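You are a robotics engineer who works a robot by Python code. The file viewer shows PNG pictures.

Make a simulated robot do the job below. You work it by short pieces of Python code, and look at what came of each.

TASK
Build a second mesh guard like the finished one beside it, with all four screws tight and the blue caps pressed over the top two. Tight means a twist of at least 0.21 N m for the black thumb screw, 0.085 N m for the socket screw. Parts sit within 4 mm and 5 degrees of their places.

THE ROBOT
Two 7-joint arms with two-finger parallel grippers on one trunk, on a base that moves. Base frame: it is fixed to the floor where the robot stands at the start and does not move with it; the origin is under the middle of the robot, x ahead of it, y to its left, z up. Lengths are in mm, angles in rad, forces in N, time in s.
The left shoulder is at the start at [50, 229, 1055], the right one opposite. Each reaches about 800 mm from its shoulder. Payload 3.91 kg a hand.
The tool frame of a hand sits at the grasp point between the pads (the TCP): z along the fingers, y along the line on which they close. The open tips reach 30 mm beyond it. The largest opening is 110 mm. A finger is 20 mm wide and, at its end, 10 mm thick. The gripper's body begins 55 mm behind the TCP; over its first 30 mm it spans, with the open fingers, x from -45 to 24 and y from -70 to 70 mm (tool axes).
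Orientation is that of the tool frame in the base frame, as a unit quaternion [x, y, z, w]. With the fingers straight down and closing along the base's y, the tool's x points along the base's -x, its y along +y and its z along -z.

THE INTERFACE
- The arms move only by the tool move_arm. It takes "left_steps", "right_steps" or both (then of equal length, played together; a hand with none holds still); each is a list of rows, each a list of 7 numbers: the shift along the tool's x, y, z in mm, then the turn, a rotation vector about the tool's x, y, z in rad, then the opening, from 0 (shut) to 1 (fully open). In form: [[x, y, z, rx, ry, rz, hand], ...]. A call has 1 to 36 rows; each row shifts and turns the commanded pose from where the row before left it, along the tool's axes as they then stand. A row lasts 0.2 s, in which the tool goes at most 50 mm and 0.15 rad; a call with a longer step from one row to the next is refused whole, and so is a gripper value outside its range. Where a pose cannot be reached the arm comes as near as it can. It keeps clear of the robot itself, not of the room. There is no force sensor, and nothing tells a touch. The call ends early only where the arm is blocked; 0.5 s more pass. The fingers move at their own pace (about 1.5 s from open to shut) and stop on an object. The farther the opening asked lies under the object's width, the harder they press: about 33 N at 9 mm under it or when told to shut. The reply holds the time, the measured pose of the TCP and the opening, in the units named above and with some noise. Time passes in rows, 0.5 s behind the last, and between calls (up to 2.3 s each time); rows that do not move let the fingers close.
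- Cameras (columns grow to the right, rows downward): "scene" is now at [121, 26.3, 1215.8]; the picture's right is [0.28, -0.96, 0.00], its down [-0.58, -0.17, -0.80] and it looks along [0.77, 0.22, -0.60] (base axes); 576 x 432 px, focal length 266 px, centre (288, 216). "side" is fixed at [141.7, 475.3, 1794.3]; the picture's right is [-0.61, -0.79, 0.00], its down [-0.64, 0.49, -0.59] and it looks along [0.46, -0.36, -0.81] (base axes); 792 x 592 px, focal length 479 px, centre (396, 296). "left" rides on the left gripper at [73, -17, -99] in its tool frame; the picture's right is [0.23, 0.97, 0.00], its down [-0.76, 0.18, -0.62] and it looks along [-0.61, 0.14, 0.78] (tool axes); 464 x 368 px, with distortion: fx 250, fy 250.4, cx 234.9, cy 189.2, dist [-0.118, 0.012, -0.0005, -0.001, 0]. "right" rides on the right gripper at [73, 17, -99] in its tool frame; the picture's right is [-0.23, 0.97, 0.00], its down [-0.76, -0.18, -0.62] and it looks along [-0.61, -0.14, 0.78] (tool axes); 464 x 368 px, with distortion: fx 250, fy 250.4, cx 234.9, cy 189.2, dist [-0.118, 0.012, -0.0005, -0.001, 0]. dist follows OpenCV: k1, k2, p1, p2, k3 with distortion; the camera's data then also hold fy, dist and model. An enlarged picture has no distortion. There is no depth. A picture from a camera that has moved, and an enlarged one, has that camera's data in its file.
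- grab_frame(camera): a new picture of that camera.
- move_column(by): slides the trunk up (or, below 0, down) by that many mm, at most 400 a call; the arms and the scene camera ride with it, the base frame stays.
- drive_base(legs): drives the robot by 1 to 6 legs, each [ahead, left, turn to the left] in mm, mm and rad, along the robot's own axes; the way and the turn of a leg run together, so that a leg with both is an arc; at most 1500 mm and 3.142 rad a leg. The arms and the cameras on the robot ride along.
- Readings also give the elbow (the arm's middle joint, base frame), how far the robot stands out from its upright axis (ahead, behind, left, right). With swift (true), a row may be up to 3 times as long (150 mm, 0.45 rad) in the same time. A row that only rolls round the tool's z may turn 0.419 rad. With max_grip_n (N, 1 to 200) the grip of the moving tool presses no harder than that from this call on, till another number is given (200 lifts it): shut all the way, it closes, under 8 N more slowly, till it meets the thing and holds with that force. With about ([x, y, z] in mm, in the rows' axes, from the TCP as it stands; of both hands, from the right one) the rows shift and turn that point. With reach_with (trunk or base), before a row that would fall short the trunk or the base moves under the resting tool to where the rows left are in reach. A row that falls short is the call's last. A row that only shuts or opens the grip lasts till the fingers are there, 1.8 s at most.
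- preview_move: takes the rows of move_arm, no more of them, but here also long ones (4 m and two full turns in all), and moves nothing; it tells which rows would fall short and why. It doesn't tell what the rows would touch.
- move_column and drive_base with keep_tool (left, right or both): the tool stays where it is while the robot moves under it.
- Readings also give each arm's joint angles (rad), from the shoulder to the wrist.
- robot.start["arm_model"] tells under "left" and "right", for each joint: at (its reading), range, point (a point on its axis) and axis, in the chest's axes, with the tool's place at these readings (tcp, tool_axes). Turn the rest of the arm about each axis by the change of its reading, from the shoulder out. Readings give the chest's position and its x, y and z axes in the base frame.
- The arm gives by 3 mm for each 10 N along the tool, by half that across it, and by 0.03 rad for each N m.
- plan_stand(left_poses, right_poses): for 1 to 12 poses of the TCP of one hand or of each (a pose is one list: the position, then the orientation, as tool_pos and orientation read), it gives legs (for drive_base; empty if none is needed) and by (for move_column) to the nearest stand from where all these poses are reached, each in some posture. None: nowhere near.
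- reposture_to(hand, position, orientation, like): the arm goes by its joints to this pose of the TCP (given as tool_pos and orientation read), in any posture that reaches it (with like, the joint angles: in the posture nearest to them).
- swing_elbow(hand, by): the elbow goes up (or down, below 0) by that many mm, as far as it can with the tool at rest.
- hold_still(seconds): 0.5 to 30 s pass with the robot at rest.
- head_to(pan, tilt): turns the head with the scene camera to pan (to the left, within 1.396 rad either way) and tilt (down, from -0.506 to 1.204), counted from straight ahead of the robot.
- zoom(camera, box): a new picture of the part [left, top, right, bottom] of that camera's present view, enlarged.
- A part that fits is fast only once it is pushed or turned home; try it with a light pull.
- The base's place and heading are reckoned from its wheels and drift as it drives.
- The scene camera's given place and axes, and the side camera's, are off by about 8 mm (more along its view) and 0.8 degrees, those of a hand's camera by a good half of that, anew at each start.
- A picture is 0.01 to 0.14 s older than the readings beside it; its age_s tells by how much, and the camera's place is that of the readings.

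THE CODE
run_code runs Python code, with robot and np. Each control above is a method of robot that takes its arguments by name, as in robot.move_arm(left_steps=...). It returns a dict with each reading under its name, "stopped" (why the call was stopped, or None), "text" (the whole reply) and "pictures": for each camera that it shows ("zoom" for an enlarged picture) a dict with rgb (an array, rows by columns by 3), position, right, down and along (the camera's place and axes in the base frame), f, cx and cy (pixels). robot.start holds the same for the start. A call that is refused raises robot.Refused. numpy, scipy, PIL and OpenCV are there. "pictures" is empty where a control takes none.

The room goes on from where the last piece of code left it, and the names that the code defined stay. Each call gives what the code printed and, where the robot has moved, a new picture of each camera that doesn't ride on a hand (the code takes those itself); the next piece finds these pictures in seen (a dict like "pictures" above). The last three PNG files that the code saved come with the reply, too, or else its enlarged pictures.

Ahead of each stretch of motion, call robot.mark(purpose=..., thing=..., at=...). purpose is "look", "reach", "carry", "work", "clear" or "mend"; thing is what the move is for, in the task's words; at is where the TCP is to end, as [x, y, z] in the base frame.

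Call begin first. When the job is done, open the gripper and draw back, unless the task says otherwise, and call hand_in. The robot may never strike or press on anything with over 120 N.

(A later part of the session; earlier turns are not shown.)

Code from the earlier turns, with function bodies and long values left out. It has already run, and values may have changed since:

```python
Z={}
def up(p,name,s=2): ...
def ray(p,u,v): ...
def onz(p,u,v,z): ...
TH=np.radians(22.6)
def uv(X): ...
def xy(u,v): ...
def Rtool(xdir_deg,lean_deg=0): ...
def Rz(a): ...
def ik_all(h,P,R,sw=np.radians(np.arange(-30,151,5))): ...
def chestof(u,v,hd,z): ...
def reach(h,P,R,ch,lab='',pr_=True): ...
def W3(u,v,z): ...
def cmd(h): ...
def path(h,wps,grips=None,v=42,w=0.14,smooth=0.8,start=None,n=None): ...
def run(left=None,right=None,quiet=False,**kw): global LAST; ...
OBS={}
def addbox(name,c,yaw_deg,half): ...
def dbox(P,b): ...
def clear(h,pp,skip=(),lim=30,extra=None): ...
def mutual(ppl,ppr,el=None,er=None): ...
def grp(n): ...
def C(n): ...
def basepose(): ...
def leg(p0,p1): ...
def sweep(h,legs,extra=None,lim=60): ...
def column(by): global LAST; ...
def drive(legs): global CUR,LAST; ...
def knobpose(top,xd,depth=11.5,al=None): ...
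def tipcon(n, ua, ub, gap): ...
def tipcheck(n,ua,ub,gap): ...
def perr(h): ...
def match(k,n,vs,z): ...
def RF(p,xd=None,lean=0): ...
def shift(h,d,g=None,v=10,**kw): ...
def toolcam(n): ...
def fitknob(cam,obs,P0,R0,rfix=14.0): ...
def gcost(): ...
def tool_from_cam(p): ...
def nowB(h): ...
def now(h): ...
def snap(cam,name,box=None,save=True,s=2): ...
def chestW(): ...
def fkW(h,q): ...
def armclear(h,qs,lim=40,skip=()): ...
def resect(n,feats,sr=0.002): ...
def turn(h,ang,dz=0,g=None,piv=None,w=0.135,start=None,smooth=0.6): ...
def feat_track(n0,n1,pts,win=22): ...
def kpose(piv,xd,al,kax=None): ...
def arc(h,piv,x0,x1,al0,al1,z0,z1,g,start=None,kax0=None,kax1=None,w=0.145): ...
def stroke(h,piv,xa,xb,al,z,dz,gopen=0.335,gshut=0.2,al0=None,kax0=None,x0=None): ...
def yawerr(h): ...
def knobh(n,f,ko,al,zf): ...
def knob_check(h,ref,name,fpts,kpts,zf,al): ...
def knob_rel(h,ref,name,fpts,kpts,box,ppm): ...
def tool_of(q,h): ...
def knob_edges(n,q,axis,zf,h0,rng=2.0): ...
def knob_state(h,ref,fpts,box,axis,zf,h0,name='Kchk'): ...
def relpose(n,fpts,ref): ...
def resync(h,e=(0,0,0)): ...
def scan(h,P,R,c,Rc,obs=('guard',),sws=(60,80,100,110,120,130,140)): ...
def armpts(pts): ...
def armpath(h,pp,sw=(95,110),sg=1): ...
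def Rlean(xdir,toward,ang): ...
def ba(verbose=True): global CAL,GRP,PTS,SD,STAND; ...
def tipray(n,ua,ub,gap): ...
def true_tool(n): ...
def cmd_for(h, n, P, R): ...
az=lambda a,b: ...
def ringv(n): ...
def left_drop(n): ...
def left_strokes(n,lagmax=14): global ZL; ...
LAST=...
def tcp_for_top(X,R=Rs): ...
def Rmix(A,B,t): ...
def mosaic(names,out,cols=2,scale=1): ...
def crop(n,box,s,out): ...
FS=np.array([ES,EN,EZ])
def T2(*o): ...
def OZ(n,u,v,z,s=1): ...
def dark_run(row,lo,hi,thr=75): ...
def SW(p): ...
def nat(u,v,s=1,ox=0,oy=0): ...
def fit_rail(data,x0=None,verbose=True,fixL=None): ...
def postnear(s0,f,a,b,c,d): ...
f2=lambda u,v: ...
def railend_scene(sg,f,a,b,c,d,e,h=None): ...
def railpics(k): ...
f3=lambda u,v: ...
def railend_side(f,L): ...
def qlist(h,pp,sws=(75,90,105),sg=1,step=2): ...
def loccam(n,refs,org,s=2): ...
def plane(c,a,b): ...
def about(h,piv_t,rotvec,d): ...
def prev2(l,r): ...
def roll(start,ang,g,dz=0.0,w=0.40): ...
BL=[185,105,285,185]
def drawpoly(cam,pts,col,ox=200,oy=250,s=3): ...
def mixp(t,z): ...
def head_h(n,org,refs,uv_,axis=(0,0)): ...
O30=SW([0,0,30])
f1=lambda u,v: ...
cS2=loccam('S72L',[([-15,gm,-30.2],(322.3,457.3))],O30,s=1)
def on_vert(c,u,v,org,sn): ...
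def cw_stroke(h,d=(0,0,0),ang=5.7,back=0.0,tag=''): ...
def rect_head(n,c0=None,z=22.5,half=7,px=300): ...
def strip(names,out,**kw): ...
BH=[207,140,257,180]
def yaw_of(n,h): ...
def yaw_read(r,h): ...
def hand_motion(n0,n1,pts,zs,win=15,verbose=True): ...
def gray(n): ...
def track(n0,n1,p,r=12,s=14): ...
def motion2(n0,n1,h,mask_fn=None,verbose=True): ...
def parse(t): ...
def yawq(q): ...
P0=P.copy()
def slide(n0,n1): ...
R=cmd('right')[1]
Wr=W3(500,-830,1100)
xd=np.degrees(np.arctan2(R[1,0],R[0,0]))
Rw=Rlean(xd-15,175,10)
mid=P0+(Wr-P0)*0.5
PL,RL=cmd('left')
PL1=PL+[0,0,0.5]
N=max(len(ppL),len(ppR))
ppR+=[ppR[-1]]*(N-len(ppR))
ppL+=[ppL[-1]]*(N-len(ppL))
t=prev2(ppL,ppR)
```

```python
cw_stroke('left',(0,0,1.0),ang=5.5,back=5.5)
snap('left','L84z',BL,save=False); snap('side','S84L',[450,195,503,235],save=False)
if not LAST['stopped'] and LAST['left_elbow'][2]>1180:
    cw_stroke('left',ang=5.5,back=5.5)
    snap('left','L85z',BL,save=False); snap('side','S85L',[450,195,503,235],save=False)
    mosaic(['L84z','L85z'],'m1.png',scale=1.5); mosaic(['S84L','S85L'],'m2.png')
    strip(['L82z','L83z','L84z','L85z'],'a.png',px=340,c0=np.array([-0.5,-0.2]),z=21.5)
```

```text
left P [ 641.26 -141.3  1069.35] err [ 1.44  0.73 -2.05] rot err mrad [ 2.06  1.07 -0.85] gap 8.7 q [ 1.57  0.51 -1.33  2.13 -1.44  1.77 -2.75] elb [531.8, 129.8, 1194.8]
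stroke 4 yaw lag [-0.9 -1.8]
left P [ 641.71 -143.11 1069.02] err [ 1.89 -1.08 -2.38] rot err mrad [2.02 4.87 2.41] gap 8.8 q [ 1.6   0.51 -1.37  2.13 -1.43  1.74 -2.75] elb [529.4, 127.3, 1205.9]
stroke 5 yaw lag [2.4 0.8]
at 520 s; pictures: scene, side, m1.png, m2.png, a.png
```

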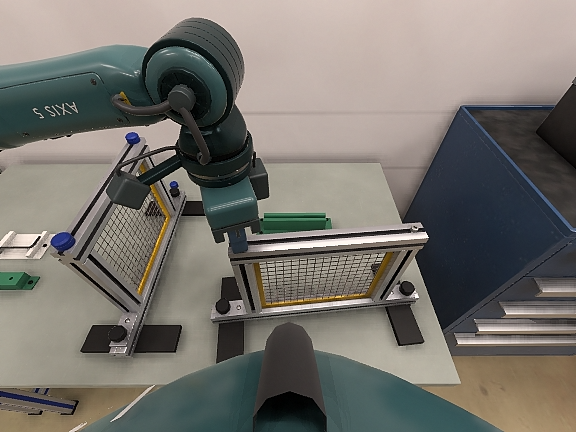

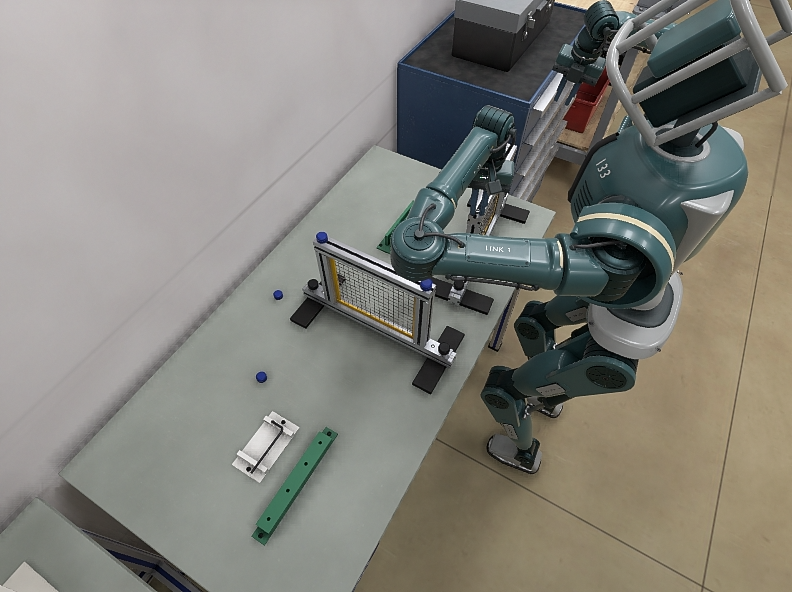

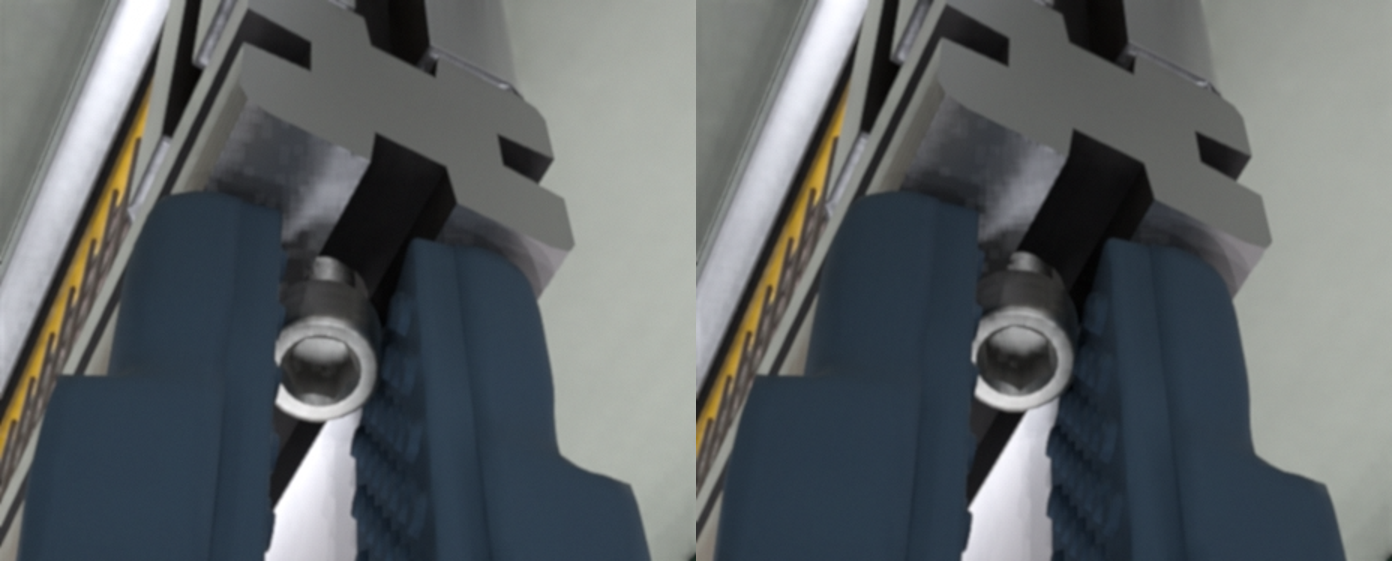

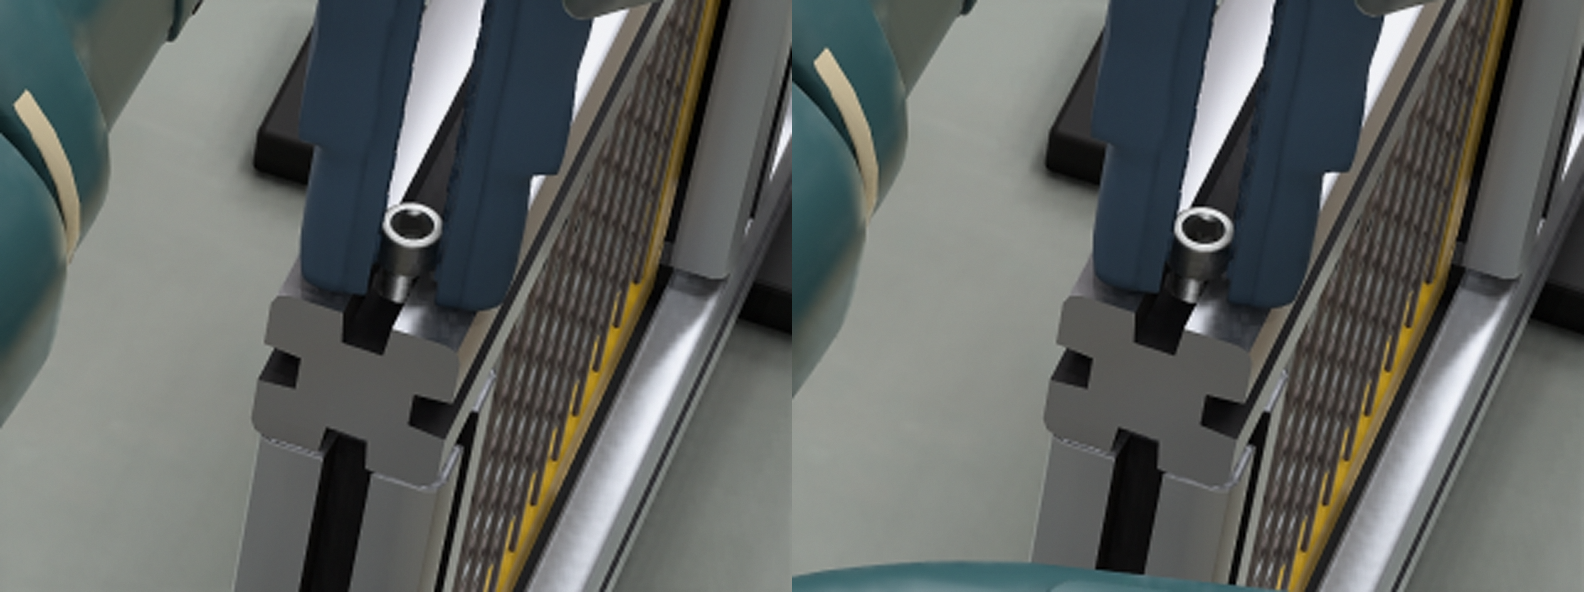

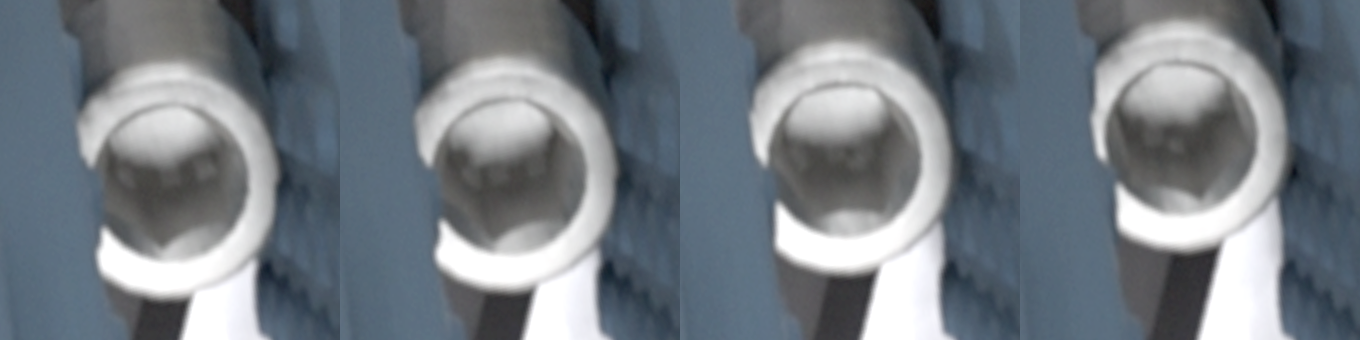

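```python
robot.mark(purpose='work',thing='socket screw (left), tighten',at=[float(x) for x in now('left')[0]])
cw_stroke('left',(0,0,0.2),ang=2.9,back=3.4)
snap('left','L86a',BH,save=False)
run(left=roll(cmd('left'),0.5,0.0,w=0.1)); snap('left','L86b',BH,save=False); snap('left','L86B',save=False); snap('side','S86L',[450,195,503,235]); print(yawerr('left'))
strip(['L85z','L86a','L86b'],'a.png',px=400,c0=np.array([0.5,-0.2]),z=21.5)
up(Z['L86B'],'b.png',2)
```

```text
left P [ 641.18 -142.44 1070.59] err [ 1.36 -0.41 -1.01] rot err mrad [ 7.25  3.31 -5.61] gap 7.6 q [ 1.66  0.51 -1.41  2.13 -1.4   1.72 -2.26] elb [525.7, 131.6, 1215.4]
stroke 6 yaw lag [-5.6 -5.1]
left P [ 641.4  -141.4  1071.21] err [ 1.58  0.63 -0.39] rot err mrad [5.57 4.07 0.04] gap 7.6 q [ 1.62  0.51 -1.37  2.13 -1.41  1.74 -2.75] elb [528.7, 130.3, 1207.7]
(np.float64(0.04011671064181775), np.float64(-1.798712311275799))
at 526 s; pictures: scene, side, S86L.png, a.png, b.png
```

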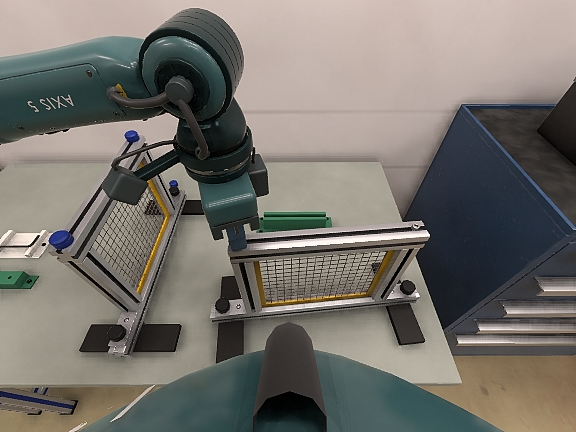

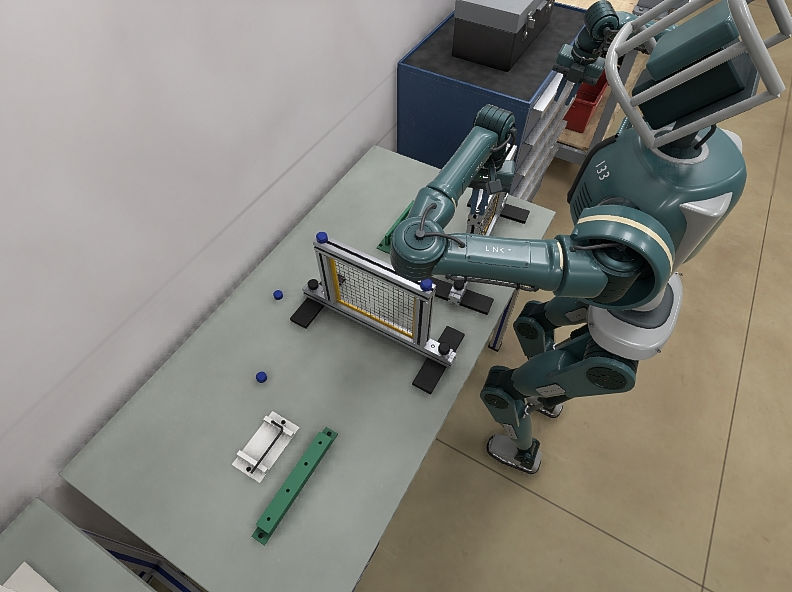

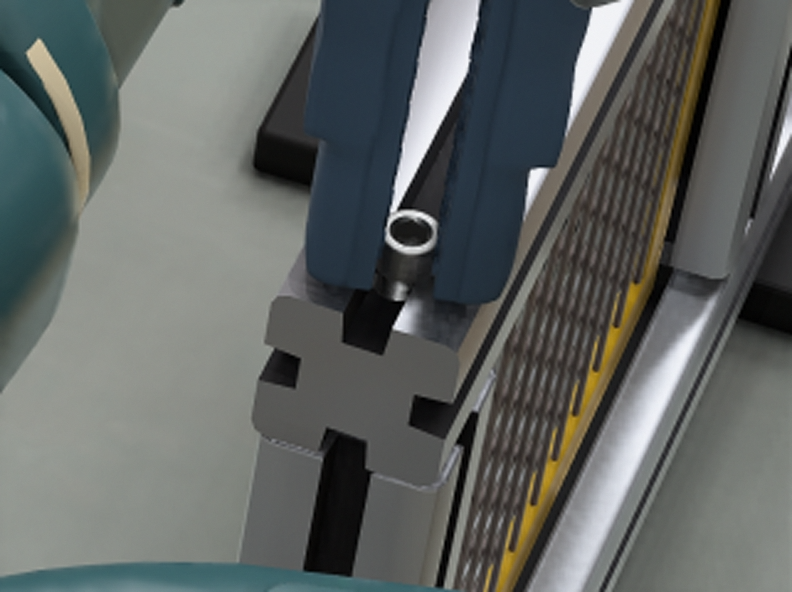

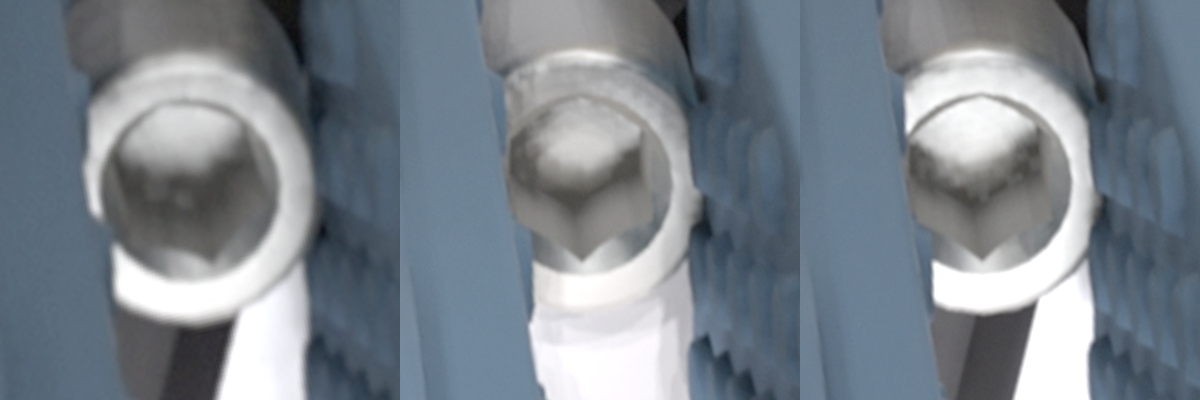

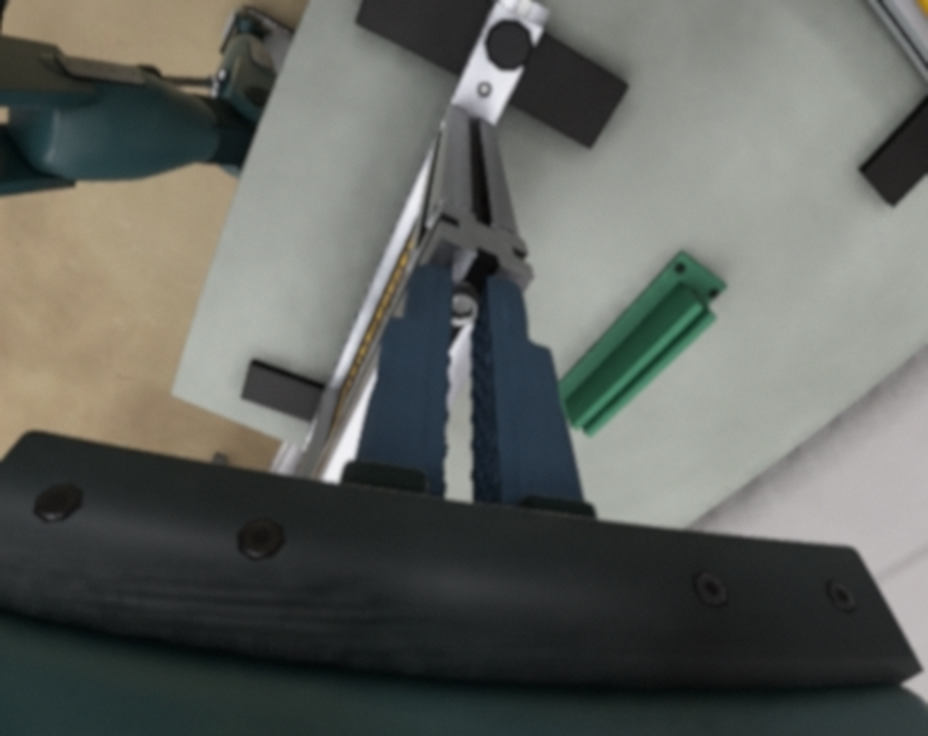

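```python
print(LAST['chest position'])
P,R=cmd('left'); pp=[(P,R,0.18)]+roll((P,R),-2.0,0.18); R1=pp[-1][1]; P1=P+[0,0,-0.9]; pp+=[(P1,R1,0.18),(P1,R1,0.0)]
run(left=pp); snap('left','L87a',BH,save=False)
run(left=roll(cmd('left'),1.5,0.0,w=0.3)); snap('left','L87b',BH,save=False); print(yawerr('left'))
run(left=roll(cmd('left'),0.5,0.0,w=0.1)); snap('left','L87c',BH,save=False); snap('left','L87C',save=False); snap('side','S87L',[450,195,503,235]); print(yawerr('left'))
strip(['L87a','L87b','L87c'],'a.png',px=400,c0=np.array([0.5,-0.2]),z=21.5)
```

```text
[365.5, -331.4, 1190.5]
left P [ 640.92 -144.06 1068.99] err [ 1.1  -2.03 -1.71] rot err mrad [8.27 1.25 0.84] gap 7.6 q [ 1.74  0.52 -1.49  2.12 -1.36  1.64 -0.76] elb [523.3, 130.8, 1238.1]
left P [ 641.09 -143.46 1071.89] err [ 1.27 -1.43  1.19] rot err mrad [ 4.98 -1.7  10.55] gap 8.8 q [ 1.66  0.52 -1.41  2.13 -1.4   1.71 -2.24] elb [526.1, 130.8, 1214.0]
(np.float64(10.550383948465239), np.float64(9.071784244044546))
left P [ 641.84 -143.24 1070.28] err [ 2.02 -1.2  -0.42] rot err mrad [ 0.48 -3.32  7.63] gap 8.0 q [ 1.63  0.51 -1.38  2.13 -1.41  1.73 -2.74] elb [528.0, 133.2, 1207.9]
(np.float64(7.631448075658378), np.float64(7.135168687551005))
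at 532 s; pictures: scene, side, S87L.png, a.png
```

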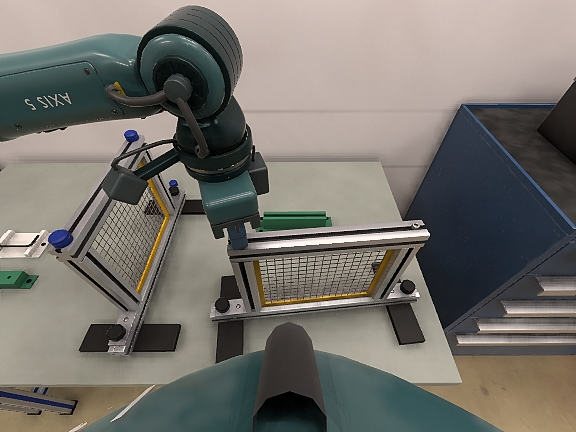

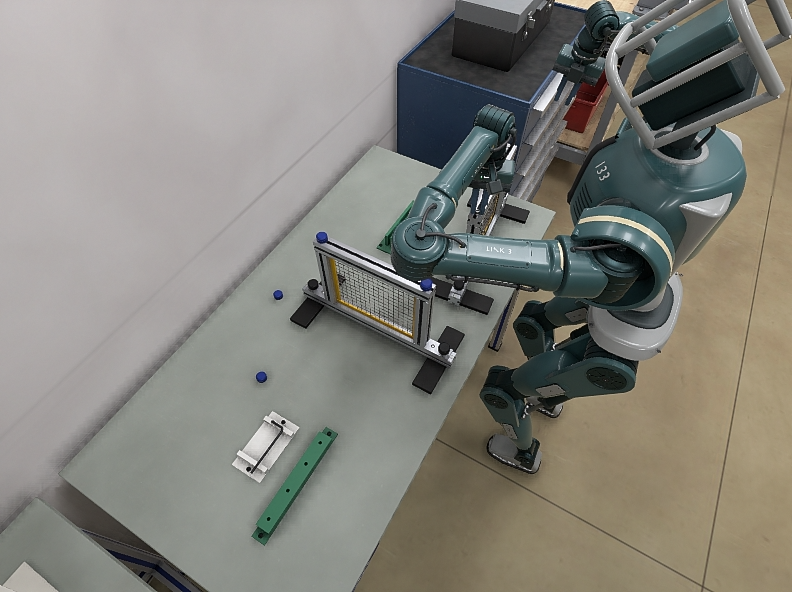

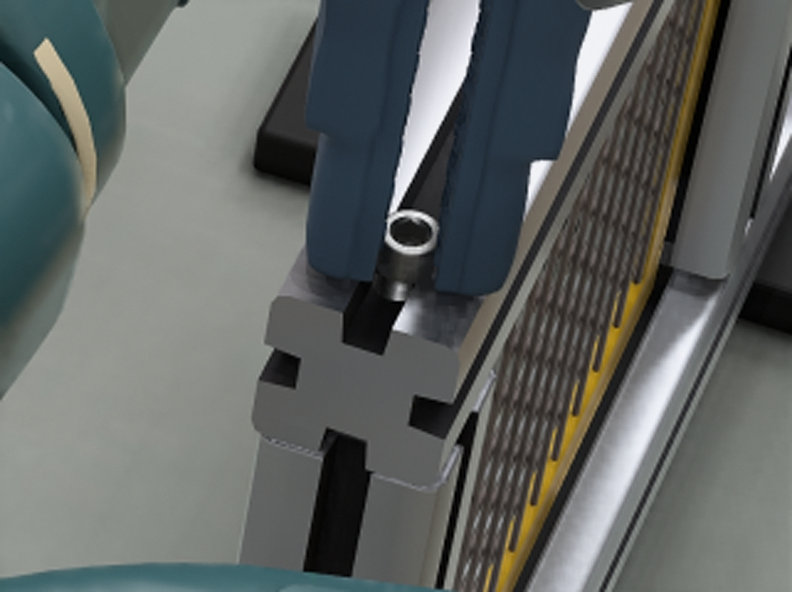

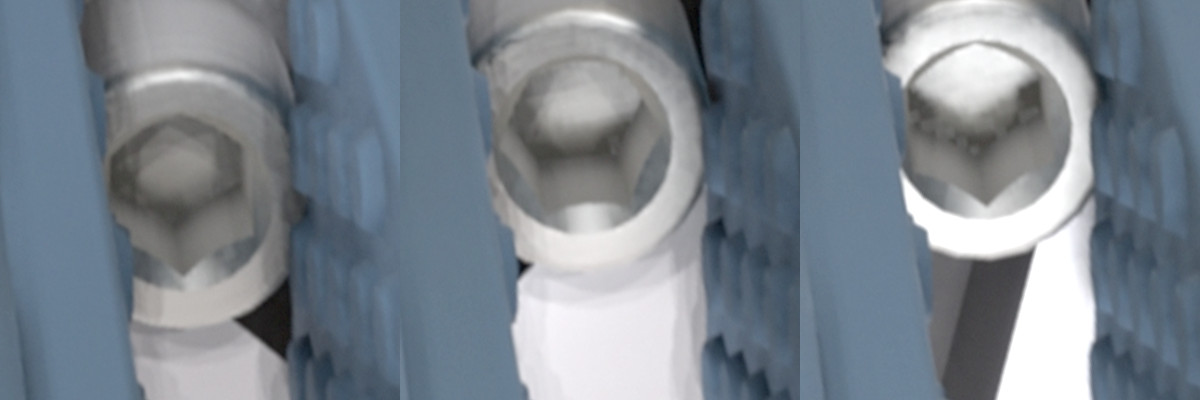

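```python
P,R=cmd('left'); run(left=[(P,R,0.18)]); snap('left','L87D',save=False); snap('left','L87d',BH,save=False); snap('side','S88L',[450,195,503,235]); print(yawerr('left'))
motion2('L87C','L87D','left')
strip(['L86b','L87c','L87d'],'a.png',px=400,c0=np.array([1.5,-0.2]),z=21.5)
```

```text
left P [ 641.84 -143.49 1068.26] err [ 2.02 -1.46 -2.44] rot err mrad [ 8.26 -1.96 -0.82] gap 19.7 q [ 1.63  0.51 -1.38  2.13 -1.42  1.74 -2.75] elb [526.9, 131.7, 1208.3]
(np.float64(-0.8157280177083672), np.float64(0.027964234941305))
L87C L87D 38 shift [-0.34  0.56 -2.28] rot mrad [ 8.47  2.81 -9.98] sd yaw 0.26
at 533 s; pictures: scene, side, S88L.png, a.png
```

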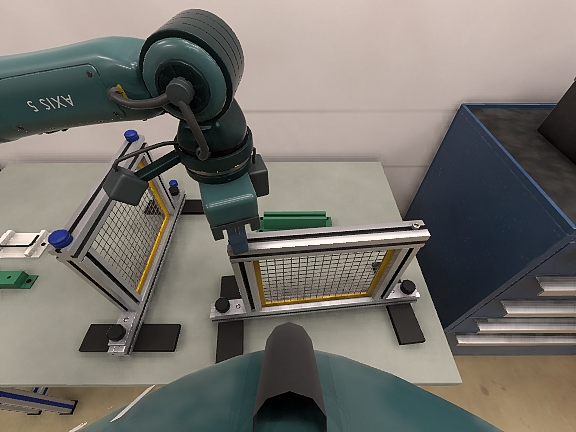

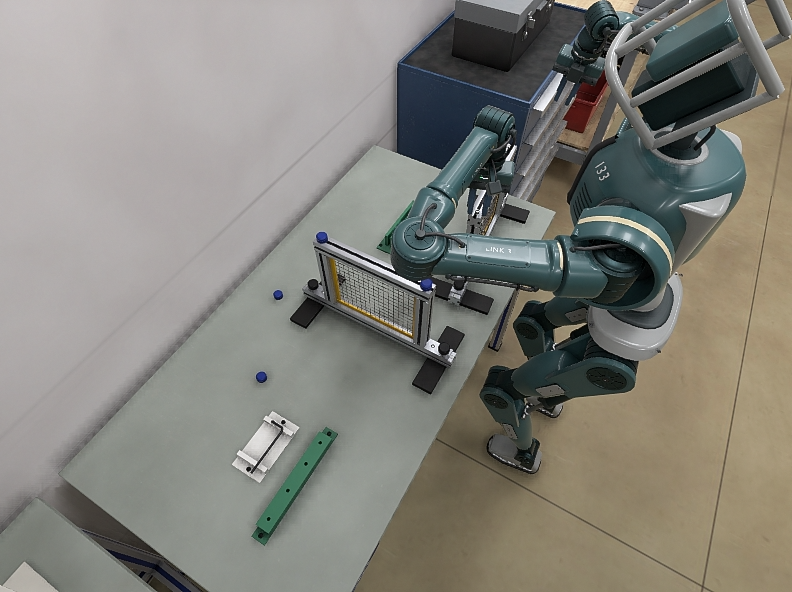

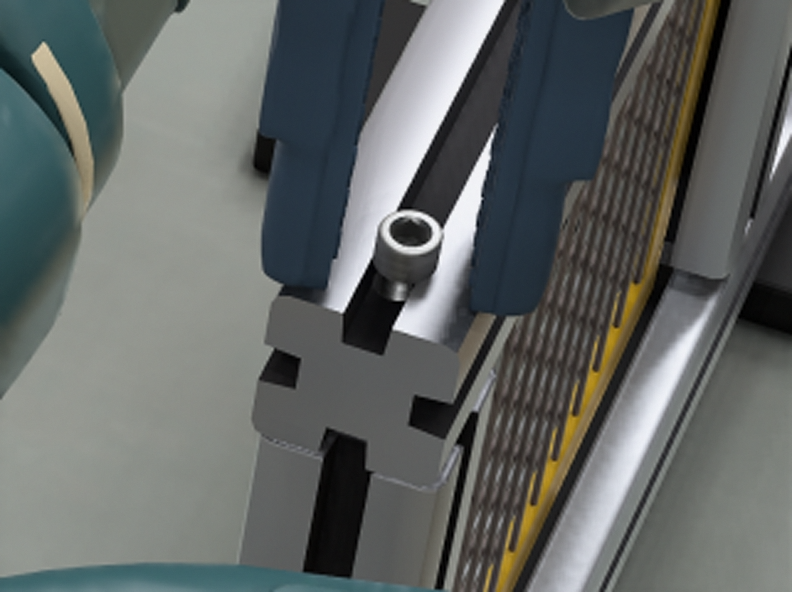

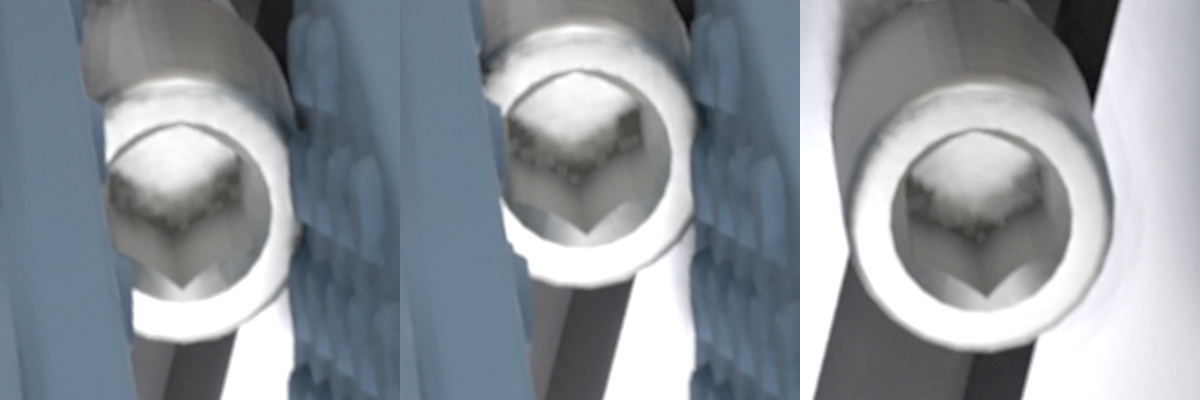

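```python
snap('side','Scap1',[248,367,275,387],save=False); snap('side','Scap2',[265,285,292,305],save=False)
snap('side','ScapF',[305,226,340,252],save=False); snap('side','ScapN',[409,273,444,299],save=False)
mosaic(['Scap1','Scap2','ScapF','ScapN'],'m1.png',scale=0.8)
snap('scene','CcapN',[38,222,86,258],save=False); up(Z['CcapN'],'a.png',2)
```

```text
at 533 s; pictures: m1.png, a.png
```

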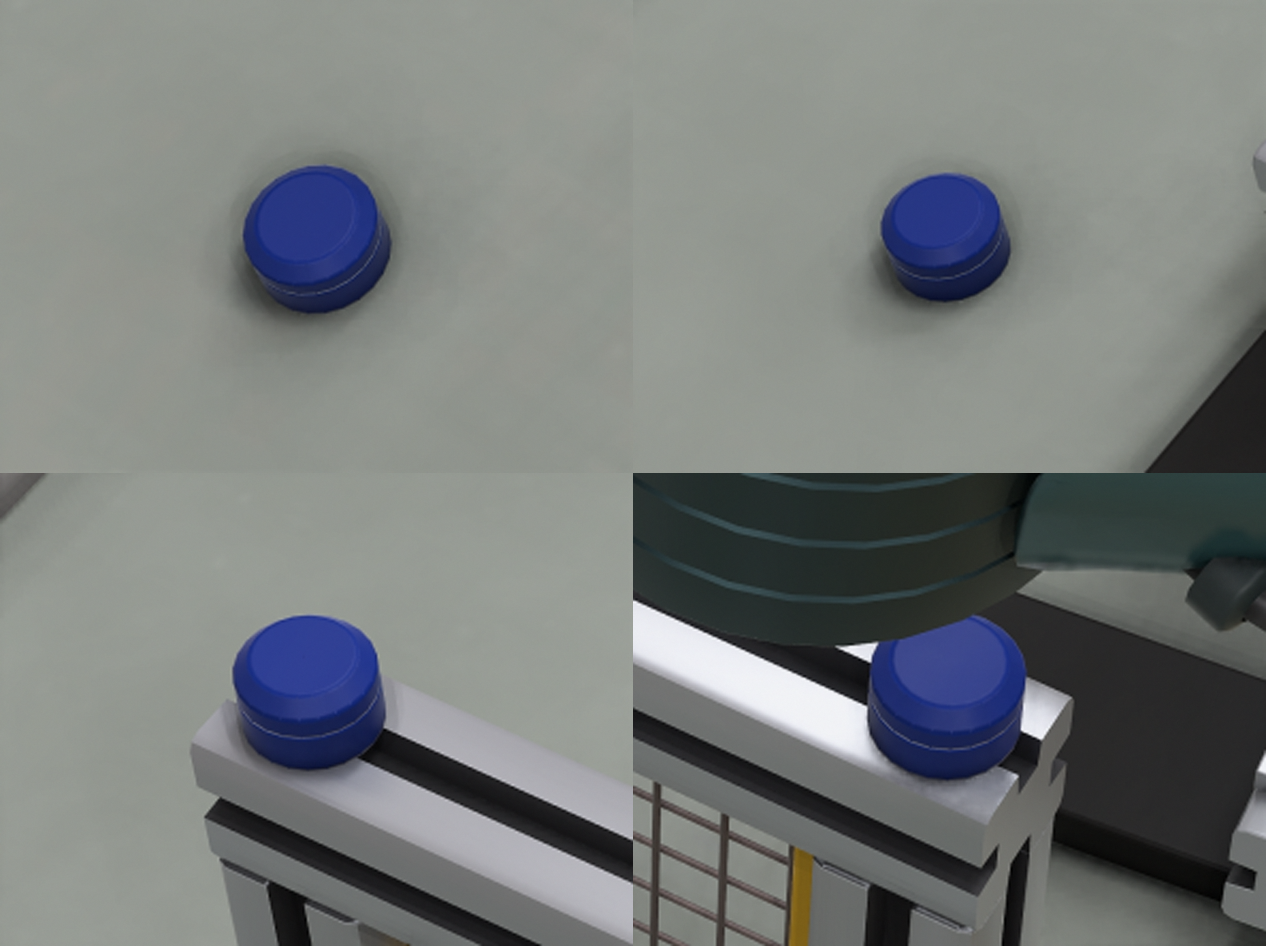

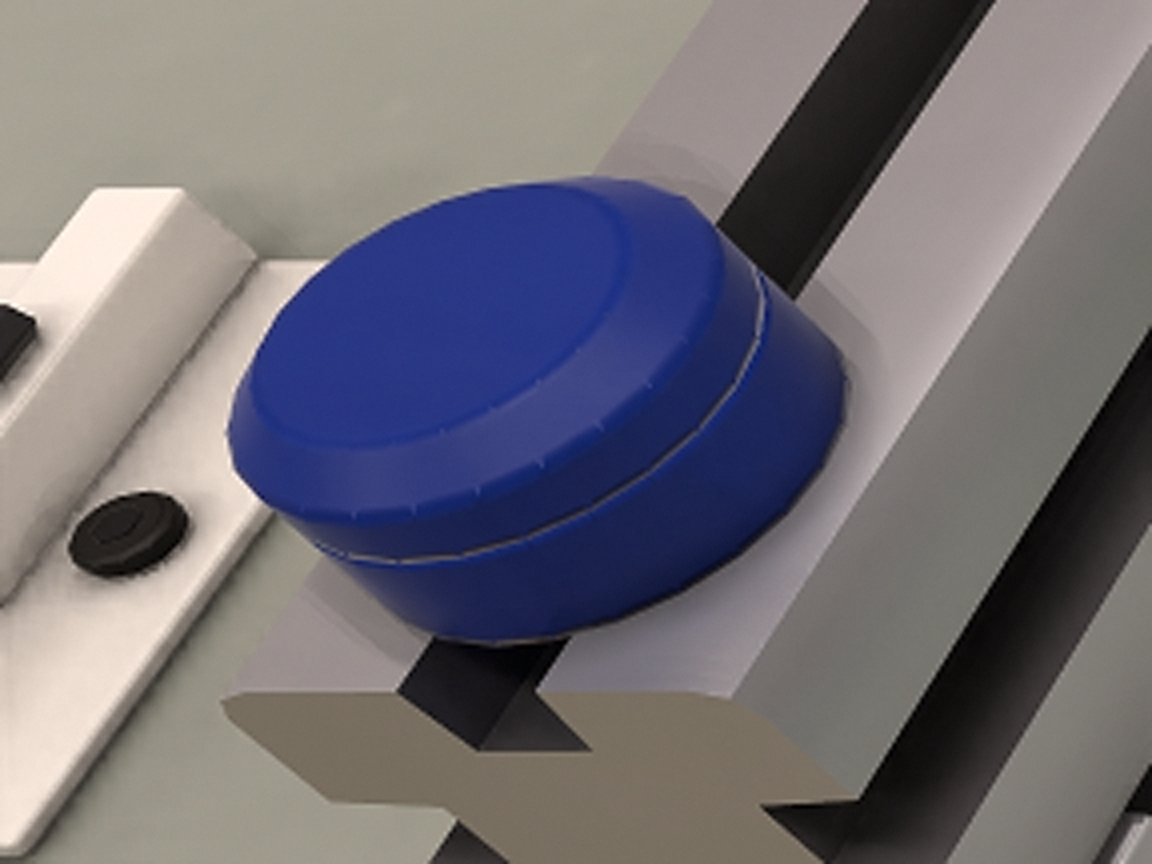

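```python
zr=1039.2
A=OZ('CcapN',398,691,zr,2);B=OZ('CcapN',537,692,zr,2); M=(A+B)/2; print('groove',np.linalg.norm(A-B),uv(M))
axg=M+15*np.array([np.cos(TH),np.sin(TH),0])
o,d=ray(C('CcapN'),*nat(440,316,2)); t=((axg-o)[:2]@d[:2])/(d[:2]@d[:2]); print('cap top',o+t*d-axg)
for p in((480,641),(600,623),(760,530),(846,385)): print('bottom rim r',np.linalg.norm((OZ('CcapN',*p,zr,2)-axg)[:2]).round(2),end='; ')
print()
for n,p in(('Scap1',(305/0.8,216/0.8)),('Scap2',((938-633.6)/0.8,213/0.8))):
    X=OZ(n,*p,780.5+14); print(n,X,uv(X))
CP1=OZ('Scap1',305/0.8,216/0.8,794.5); CP2=OZ('Scap2',(938-633.6)/0.8,213/0.8,794.5)
HRa=SW([249,0,30]); HLa=SW([0,0,30])
print(uv(HLa),uv(HRa),uv(now('left')[0]),uv(now('right')[0]), uv(np.array([*basepose()[:2],0])),np.degrees(basepose()[2]-TH))
def azi(a,b): return np.degrees(np.arctan2(b[1]-a[1],b[0]-a[0]))
for (u,v,hd) in((205,-160,-40),(205,-180,-30),(195,-200,-35),(205,-120,-35)):
    chh=chestof(u,v,hd,1190); Sh=chh[0]+chh[1]@np.array([50,229,0]); print('--- stand',u,v,hd,'shoulder',np.round(uv(Sh)))
    for nm,X,off in(('cap2',CP2,-25),('cap1',CP1,0),('HL',HLa+[0,0,14],0),('HR',HRa+[0,0,14],0)):
        for l in(20,):
            xd=azi(Sh,X)+off; R=Rtool(xd,-l); Pt_=X-[0,0,8]-R[:,2]*21
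            s=reach('left',Pt_,R,chh,'%s xd %.0f'%(nm,xd))
```

```text
groove 7.775550041075449 [ 525.86 -138.8 ]
cap top [-0.18  0.04 14.81]
bottom rim r 11.7; bottom rim r 11.57; bottom rim r 11.3; bottom rim r 11.65; 
Scap1 [720.96 417.53 794.5 ] [826.06 108.41]
Scap2 [902.64 270.46 794.5 ] [937.26 -97.19]
[ 536.99 -378.21] [ 560.26 -626.12] [ 537.41 -379.13] [ 497.84 -827.82] [ 204.01 -443.03] -0.32760757927827455
--- stand 205 -160 -40 shoulder [391. -17.]
cap2 xd -11 left L=530  | q6+1 sw 10..135 q7 -0.4..0.1 q@75 [ 0.6  1.  -0.6  1.2 -2.   1.   0.1] | q6-1 sw -29..130 q7 2.4..-3.0 q@29 [ 0.4  0.6  0.1  1.2  0.6 -1.4  2.9]
cap1 xd 39 left L=433  | q6+1 sw -29..150 q7 -0.4..1.7 q@85 [-0.7  1.1  0.4  1.7 -2.3  1.1  1. ] | q6-1 sw -29..150 q7 2.8..-1.4 q@75 [-0.6  1.   0.4  1.7  0.8 -1.2 -2.2]
HL xd -45 left L=322  | q6+1 sw 59..150 q7 1.0..1.0 q@105 [ 1.9  0.6 -1.8  2.2 -1.6  1.3  1.1] | q6-1 sw 59..150 q7 -2.2..-2.2 q@105 [ 1.9  0.6 -1.8  2.2  1.5 -1.3 -2. ]
HR xd -52 left L=563  | q6+1 sw 25..150 q7 0.2..0.3 q@90 [ 1.7 -0.1 -1.5  0.9 -1.7  1.3  0.5] | q6-1 sw 25..150 q7 -2.9..-2.9 q@90 [ 1.7 -0.1 -1.5  0.9  1.5 -1.3 -2.7]
--- stand 205 -180 -30 shoulder [363.  -7.]
cap2 xd -11 left L=556  | q6+1 sw 10..140 q7 -0.4..-0.1 q@75 [ 0.9  0.8 -1.   1.  -2.   1.  -0. ] | q6-1 sw -29..45 q7 2.4..3.0 q@10 [ 0.6  0.4  0.2  1.   0.3 -1.4  2.7]
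cap1 xd 37 left L=454  | q6+1 sw -29..150 q7 -0.4..1.5 q@80 [-0.2  1.1 -0.1  1.6 -2.3  1.1  0.9] | q6-1 sw -29..150 q7 2.8..-1.6 q@70 [-0.2  1.   0.1  1.6  0.7 -1.2 -2.3]
HL xd -42 left L=342  | q6+1 sw 55..150 q7 0.9..0.9 q@105 [ 1.9  0.4 -1.7  2.1 -1.6  1.3  1.1] | q6-1 sw 55..150 q7 -2.2..-2.2 q@105 [ 1.9  0.4 -1.7  2.1  1.5 -1.3 -2. ]
HR xd -50 left L=580  | q6+1 sw 65..125 q7 0.4..0.4 q@95 [ 1.7 -0.4 -1.6  0.8 -1.6  1.3  0.4] | q6-1 sw 65..125 q7 -2.8..-2.8 q@95 [ 1.7 -0.4 -1.6  0.8  1.6 -1.3 -2.7]
--- stand 195 -200 -35 shoulder [367. -41.]
cap2 xd -8 left L=548  | q6+1 sw 10..140 q7 -0.4..-0.1 q@75 [ 0.7  0.9 -0.8  1.  -2.   1.   0. ] | q6-1 sw -29..40 q7 2.4..3.0 q@5 [ 0.6  0.4  0.4  1.   0.2 -1.4  2.7]
cap1 xd 41 left L=459  | q6+1 sw -29..150 q7 -0.4..1.5 q@85 [-0.5  1.1  0.2  1.6 -2.3  1.1  0.9] | q6-1 sw -29..150 q7 2.8..-1.6 q@75 [-0.4  1.   0.3  1.6  0.8 -1.2 -2.3]
HL xd -41 left L=310  | q6+1 sw 59..150 q7 1.0..1.0 q@105 [ 1.9  0.6 -1.7  2.2 -1.6  1.3  1.2] | q6-1 sw 59..150 q7 -2.1..-2.1 q@105 [ 1.9  0.6 -1.7  2.2  1.5 -1.3 -2. ]
HR xd -49 left L=546  | q6+1 sw 25..150 q7 0.2..0.3 q@90 [ 1.7 -0.1 -1.5  1.1 -1.7  1.4  0.6] | q6-1 sw 25..150 q7 -2.9..-2.8 q@90 [ 1.7 -0.1 -1.5  1.1  1.4 -1.4 -2.6]
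--- stand 205 -120 -35 shoulder [377.  39.]
cap2 xd -16 left L=551  | q6+1 sw 10..140 q7 -0.4..-0.1 q@75 [ 0.8  0.8 -1.   1.  -2.   1.   0. ] | q6-1 sw -29..45 q7 2.4..3.0 q@10 [ 0.6  0.3  0.2  1.   0.3 -1.4  2.7]
cap1 xd 31 left L=434  | q6+1 sw -29..150 q7 -0.4..1.7 q@80 [-0.3  1.1  0.   1.7 -2.3  1.2  1. ] | q6-1 sw -29..150 q7 2.8..-1.4 q@70 [-0.2  1.   0.1  1.7  0.7 -1.3 -2.3]
HL xd -46 left L=378  | q6+1 sw 50..150 q7 0.8..0.8 q@100 [ 1.8  0.4 -1.6  1.9 -1.7  1.3  1. ] | q6-1 sw 50..150 q7 -2.4..-2.3 q@100 [ 1.8  0.4 -1.6  1.9  1.5 -1.3 -2.1]
HR xd -52 left L=620
at 533 s; pictures: none, as the robot has not moved
```

```python
import io,contextlib
SU,SV,SH=195,-182,-36
chh=chestof(SU,SV,SH,1190); Sh=chh[0]+chh[1]@np.array([50,229,0]); print('shoulder',uv(Sh))
addbox('wall',W3(1075+20,-140,1200),np.degrees(TH),[20,900,500])
def capgrasp(Xbottom,xd,l,zc=2.0):
    """tool pose for a cap whose bottom centre is Xbottom; lowest finger corner zc above the bottom"""
    R=Rtool(xd,-l); a=np.radians(l); xa=-3.0
    q=np.array([xa,0,28.0]); hz=zc+(10+xa)*np.sin(a)
    return np.array(Xbottom)+[0,0,hz]-R@q,R
B1=CP1*[1,1,0]+[0,0,780.5]; B2=CP2*[1,1,0]+[0,0,780.5]
def qarm(P,R,ch,sws=(70,85,100,115)):
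    c,Rc_=ch; out=[]
    for s in ik_all('left',Rc_.T@(P-c),Rc_.T@R,np.radians(sws)):
        if s[1][5]>0: out.append(s)
    return out
for l in(20,25):
  for xd in(-10,-25,-40,-55):
    P,R=capgrasp(B2,xd,l); print('xd',xd,'lean',l,end=' '); 
    with contextlib.redirect_stdout(io.StringIO()): b=clear('left',[(P+[0,0,dz],R,0.38) for dz in(0,40,100,160,220)],skip=('table',),lim=70)
    print({k:v[0] for k,v in b.items()},end=' '); reach('left',P,R,chh,'')
```

```text
shoulder [370.05 -26.12]
xd -10 lean 20 {('rail', 'guard'): 49.7, ('rail', 'guardbase'): 5.7, ('box', 'guardbase'): 44.5, ('flange', 'guard'): 62.2, ('flange', 'guardbase'): 57.4, ('wrist', 'guard'): 44.4, ('cam', 'wall'): 68.4, ('fing', 'guardbase'): 26.3}  left L=545  | q6+1 sw 10..140 q7 -0.4..-0.1 q@75 [ 0.7  1.  -0.8  1.1 -2.   1.   0. ] | q6-1 sw -29..40 q7 2.4..3.0 q@5 [ 0.6  0.4  0.4  1.1  0.2 -1.4  2.7]
xd -25 lean 20 {('rail', 'guard'): 60.2, ('rail', 'guardbase'): 15.5, ('box', 'guardbase'): 57.2, ('flange', 'guardbase'): 65.4, ('wrist', 'guard'): 65.1, ('fing', 'guardbase'): 34.7}  left L=556  | q6+1 sw 5..140 q7 -0.8..-0.6 q@75 [ 0.7  0.9 -0.8  1.  -1.9  1.  -0.3] | q6-1 sw -29..140 q7 2.1..2.6 q@55 [ 0.6  0.8 -0.4  1.   1.  -1.2  2.7]
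xd -40 lean 20 {('rail', 'guardbase'): 22.4, ('box', 'guardbase'): 70.0, ('fing', 'guardbase'): 39.2}  left L=570  | q6+1 sw 0..140 q7 -1.1..-1.0 q@70 [ 0.8  0.9 -0.7  0.9 -1.8  1.1 -0.7] | q6-1 sw -29..140 q7 1.8..2.2 q@55 [ 0.7  0.8 -0.4  0.9  1.1 -1.2  2.4]
xd -55 lean 20 {('rail', 'guardbase'): 28.0, ('fing', 'guardbase'): 40.6}  left L=587  | q6+1 sw 0..145 q7 -1.4..-1.4 q@75 [ 0.9  0.9 -0.9  0.7 -1.6  1.2 -1.1] | q6-1 sw -29..145 q7 1.6..1.8 q@59 [ 0.8  0.8 -0.6  0.7  1.3 -1.2  2. ]
xd -10 lean 25 {('rail', 'guard'): 43.9, ('rail', 'guardbase'): 5.4, ('box', 'guardbase'): 45.2, ('flange', 'guard'): 57.5, ('flange', 'guardbase'): 55.9, ('wrist', 'guard'): 43.1, ('fing', 'guardbase'): 25.5}  left L=534  | q6+1 sw 5..135 q7 -0.5..0.1 q@70 [ 0.6  0.9 -0.6  1.2 -2.1  1.   0. ] | q6-1 sw -29..125 q7 2.3..-3.0 q@25 [ 0.4  0.5  0.2  1.2  0.5 -1.3  2.8]
xd -25 lean 25 {('rail', 'guard'): 60.1, ('rail', 'guardbase'): 15.9, ('box', 'guardbase'): 59.6, ('flange', 'guardbase'): 66.1, ('wrist', 'guard'): 65.5, ('fing', 'guardbase'): 34.7}  left L=547  | q6+1 sw 0..140 q7 -0.8..-0.7 q@70 [ 0.6  0.9 -0.6  1.1 -1.9  1.  -0.4] | q6-1 sw -29..140 q7 2.1..2.5 q@55 [ 0.5  0.8 -0.3  1.1  1.  -1.1  2.7]
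xd -40 lean 25 {('rail', 'guardbase'): 24.1, ('fing', 'guardbase'): 40.1}  left L=565  | q6+1 sw -5..140 q7 -1.1..-1.1 q@70 [ 0.7  0.9 -0.7  0.9 -1.7  1.1 -0.8] | q6-1 sw -29..140 q7 1.8..2.0 q@55 [ 0.6  0.8 -0.4  0.9  1.2 -1.2  2.3]
xd -55 lean 25 {('rail', 'guardbase'): 32.8, ('fing', 'guardbase'): 41.4}  left L=586  | q6+1 sw -5..145 q7 -1.4..-1.5 q@70 [ 0.8  0.9 -0.7  0.7 -1.6  1.2 -1.2] | q6-1 sw -29..140 q7 1.6..1.7 q@55 [ 0.7  0.8 -0.4  0.7  1.3 -1.2  2. ]
at 533 s; pictures: none, as the robot has not moved
```

```python
P,R=cmd('left'); xd0=np.degrees(np.arctan2(R[1,0],R[0,0])); print(xd0)
robot.mark(purpose='clear',thing='socket screw (left)',at=[float(x) for x in P+[0,0,70]])
pp=path('left',[(P+[0,0,22],R),(P+[0,0,70],Rlean(xd0+25,150,6))],[0.22,0.38],v=24)
run(left=pp)
p0=basepose(); p1=(*xy(SU,SV),TH+np.radians(SH)); lg=leg(p0,p1); print(lg)
sweep('left',[lg],lim=90); sweep('right',[lg],lim=120)
# elbow and shoulder along the drive
x,y,th=p0; q=np.array(LAST['left_joint angles']); A,r=armpts(fkW('left',q)[2]); Al=(A-[x,y,0])@Rz(th); best={}
for i in range(20):
    th+=lg[2]/40; d=Rz(th)@np.array([lg[0],lg[1],0])/20; x+=d[0];y+=d[1]; th+=lg[2]/40
    Aw=Al@Rz(th).T+[x,y,0]
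    for n,b in OBS.items(): best[n]=min(best.get(n,1e9),(dbox(Aw,b)-r).min())
    if i%4==3: print(np.round(uv(np.array([x,y,0]))),round(np.degrees(th-TH)))
print({k:round(v) for k,v in best.items() if v<200})
snap('scene','C88L',[205,215,277,269],save=False); up(Z['C88L'],'a.png',2)
```

```text
131.41405677543074
left P [ 642.31 -143.73 1139.32] err [ 2.49 -1.7  -1.38] rot err mrad [ 4.98  1.42 -0.11] gap 42.2 q [ 1.77  0.54 -1.28  2.11 -1.28  1.74 -2.32] elb [515.5, 134.0, 1250.9]
[-91.40535062862381, 249.21727838201002, -0.6226006998050644]
clear {('fing', 'toprail'): (69.2, 0)}
clear {}
[ 189. -392.] -7
[ 181. -340.] -15
[ 179. -287.] -22
[ 184. -234.] -29
[ 195. -182.] -36
{'guard': 125}
at 535 s; pictures: scene, side, a.png
```

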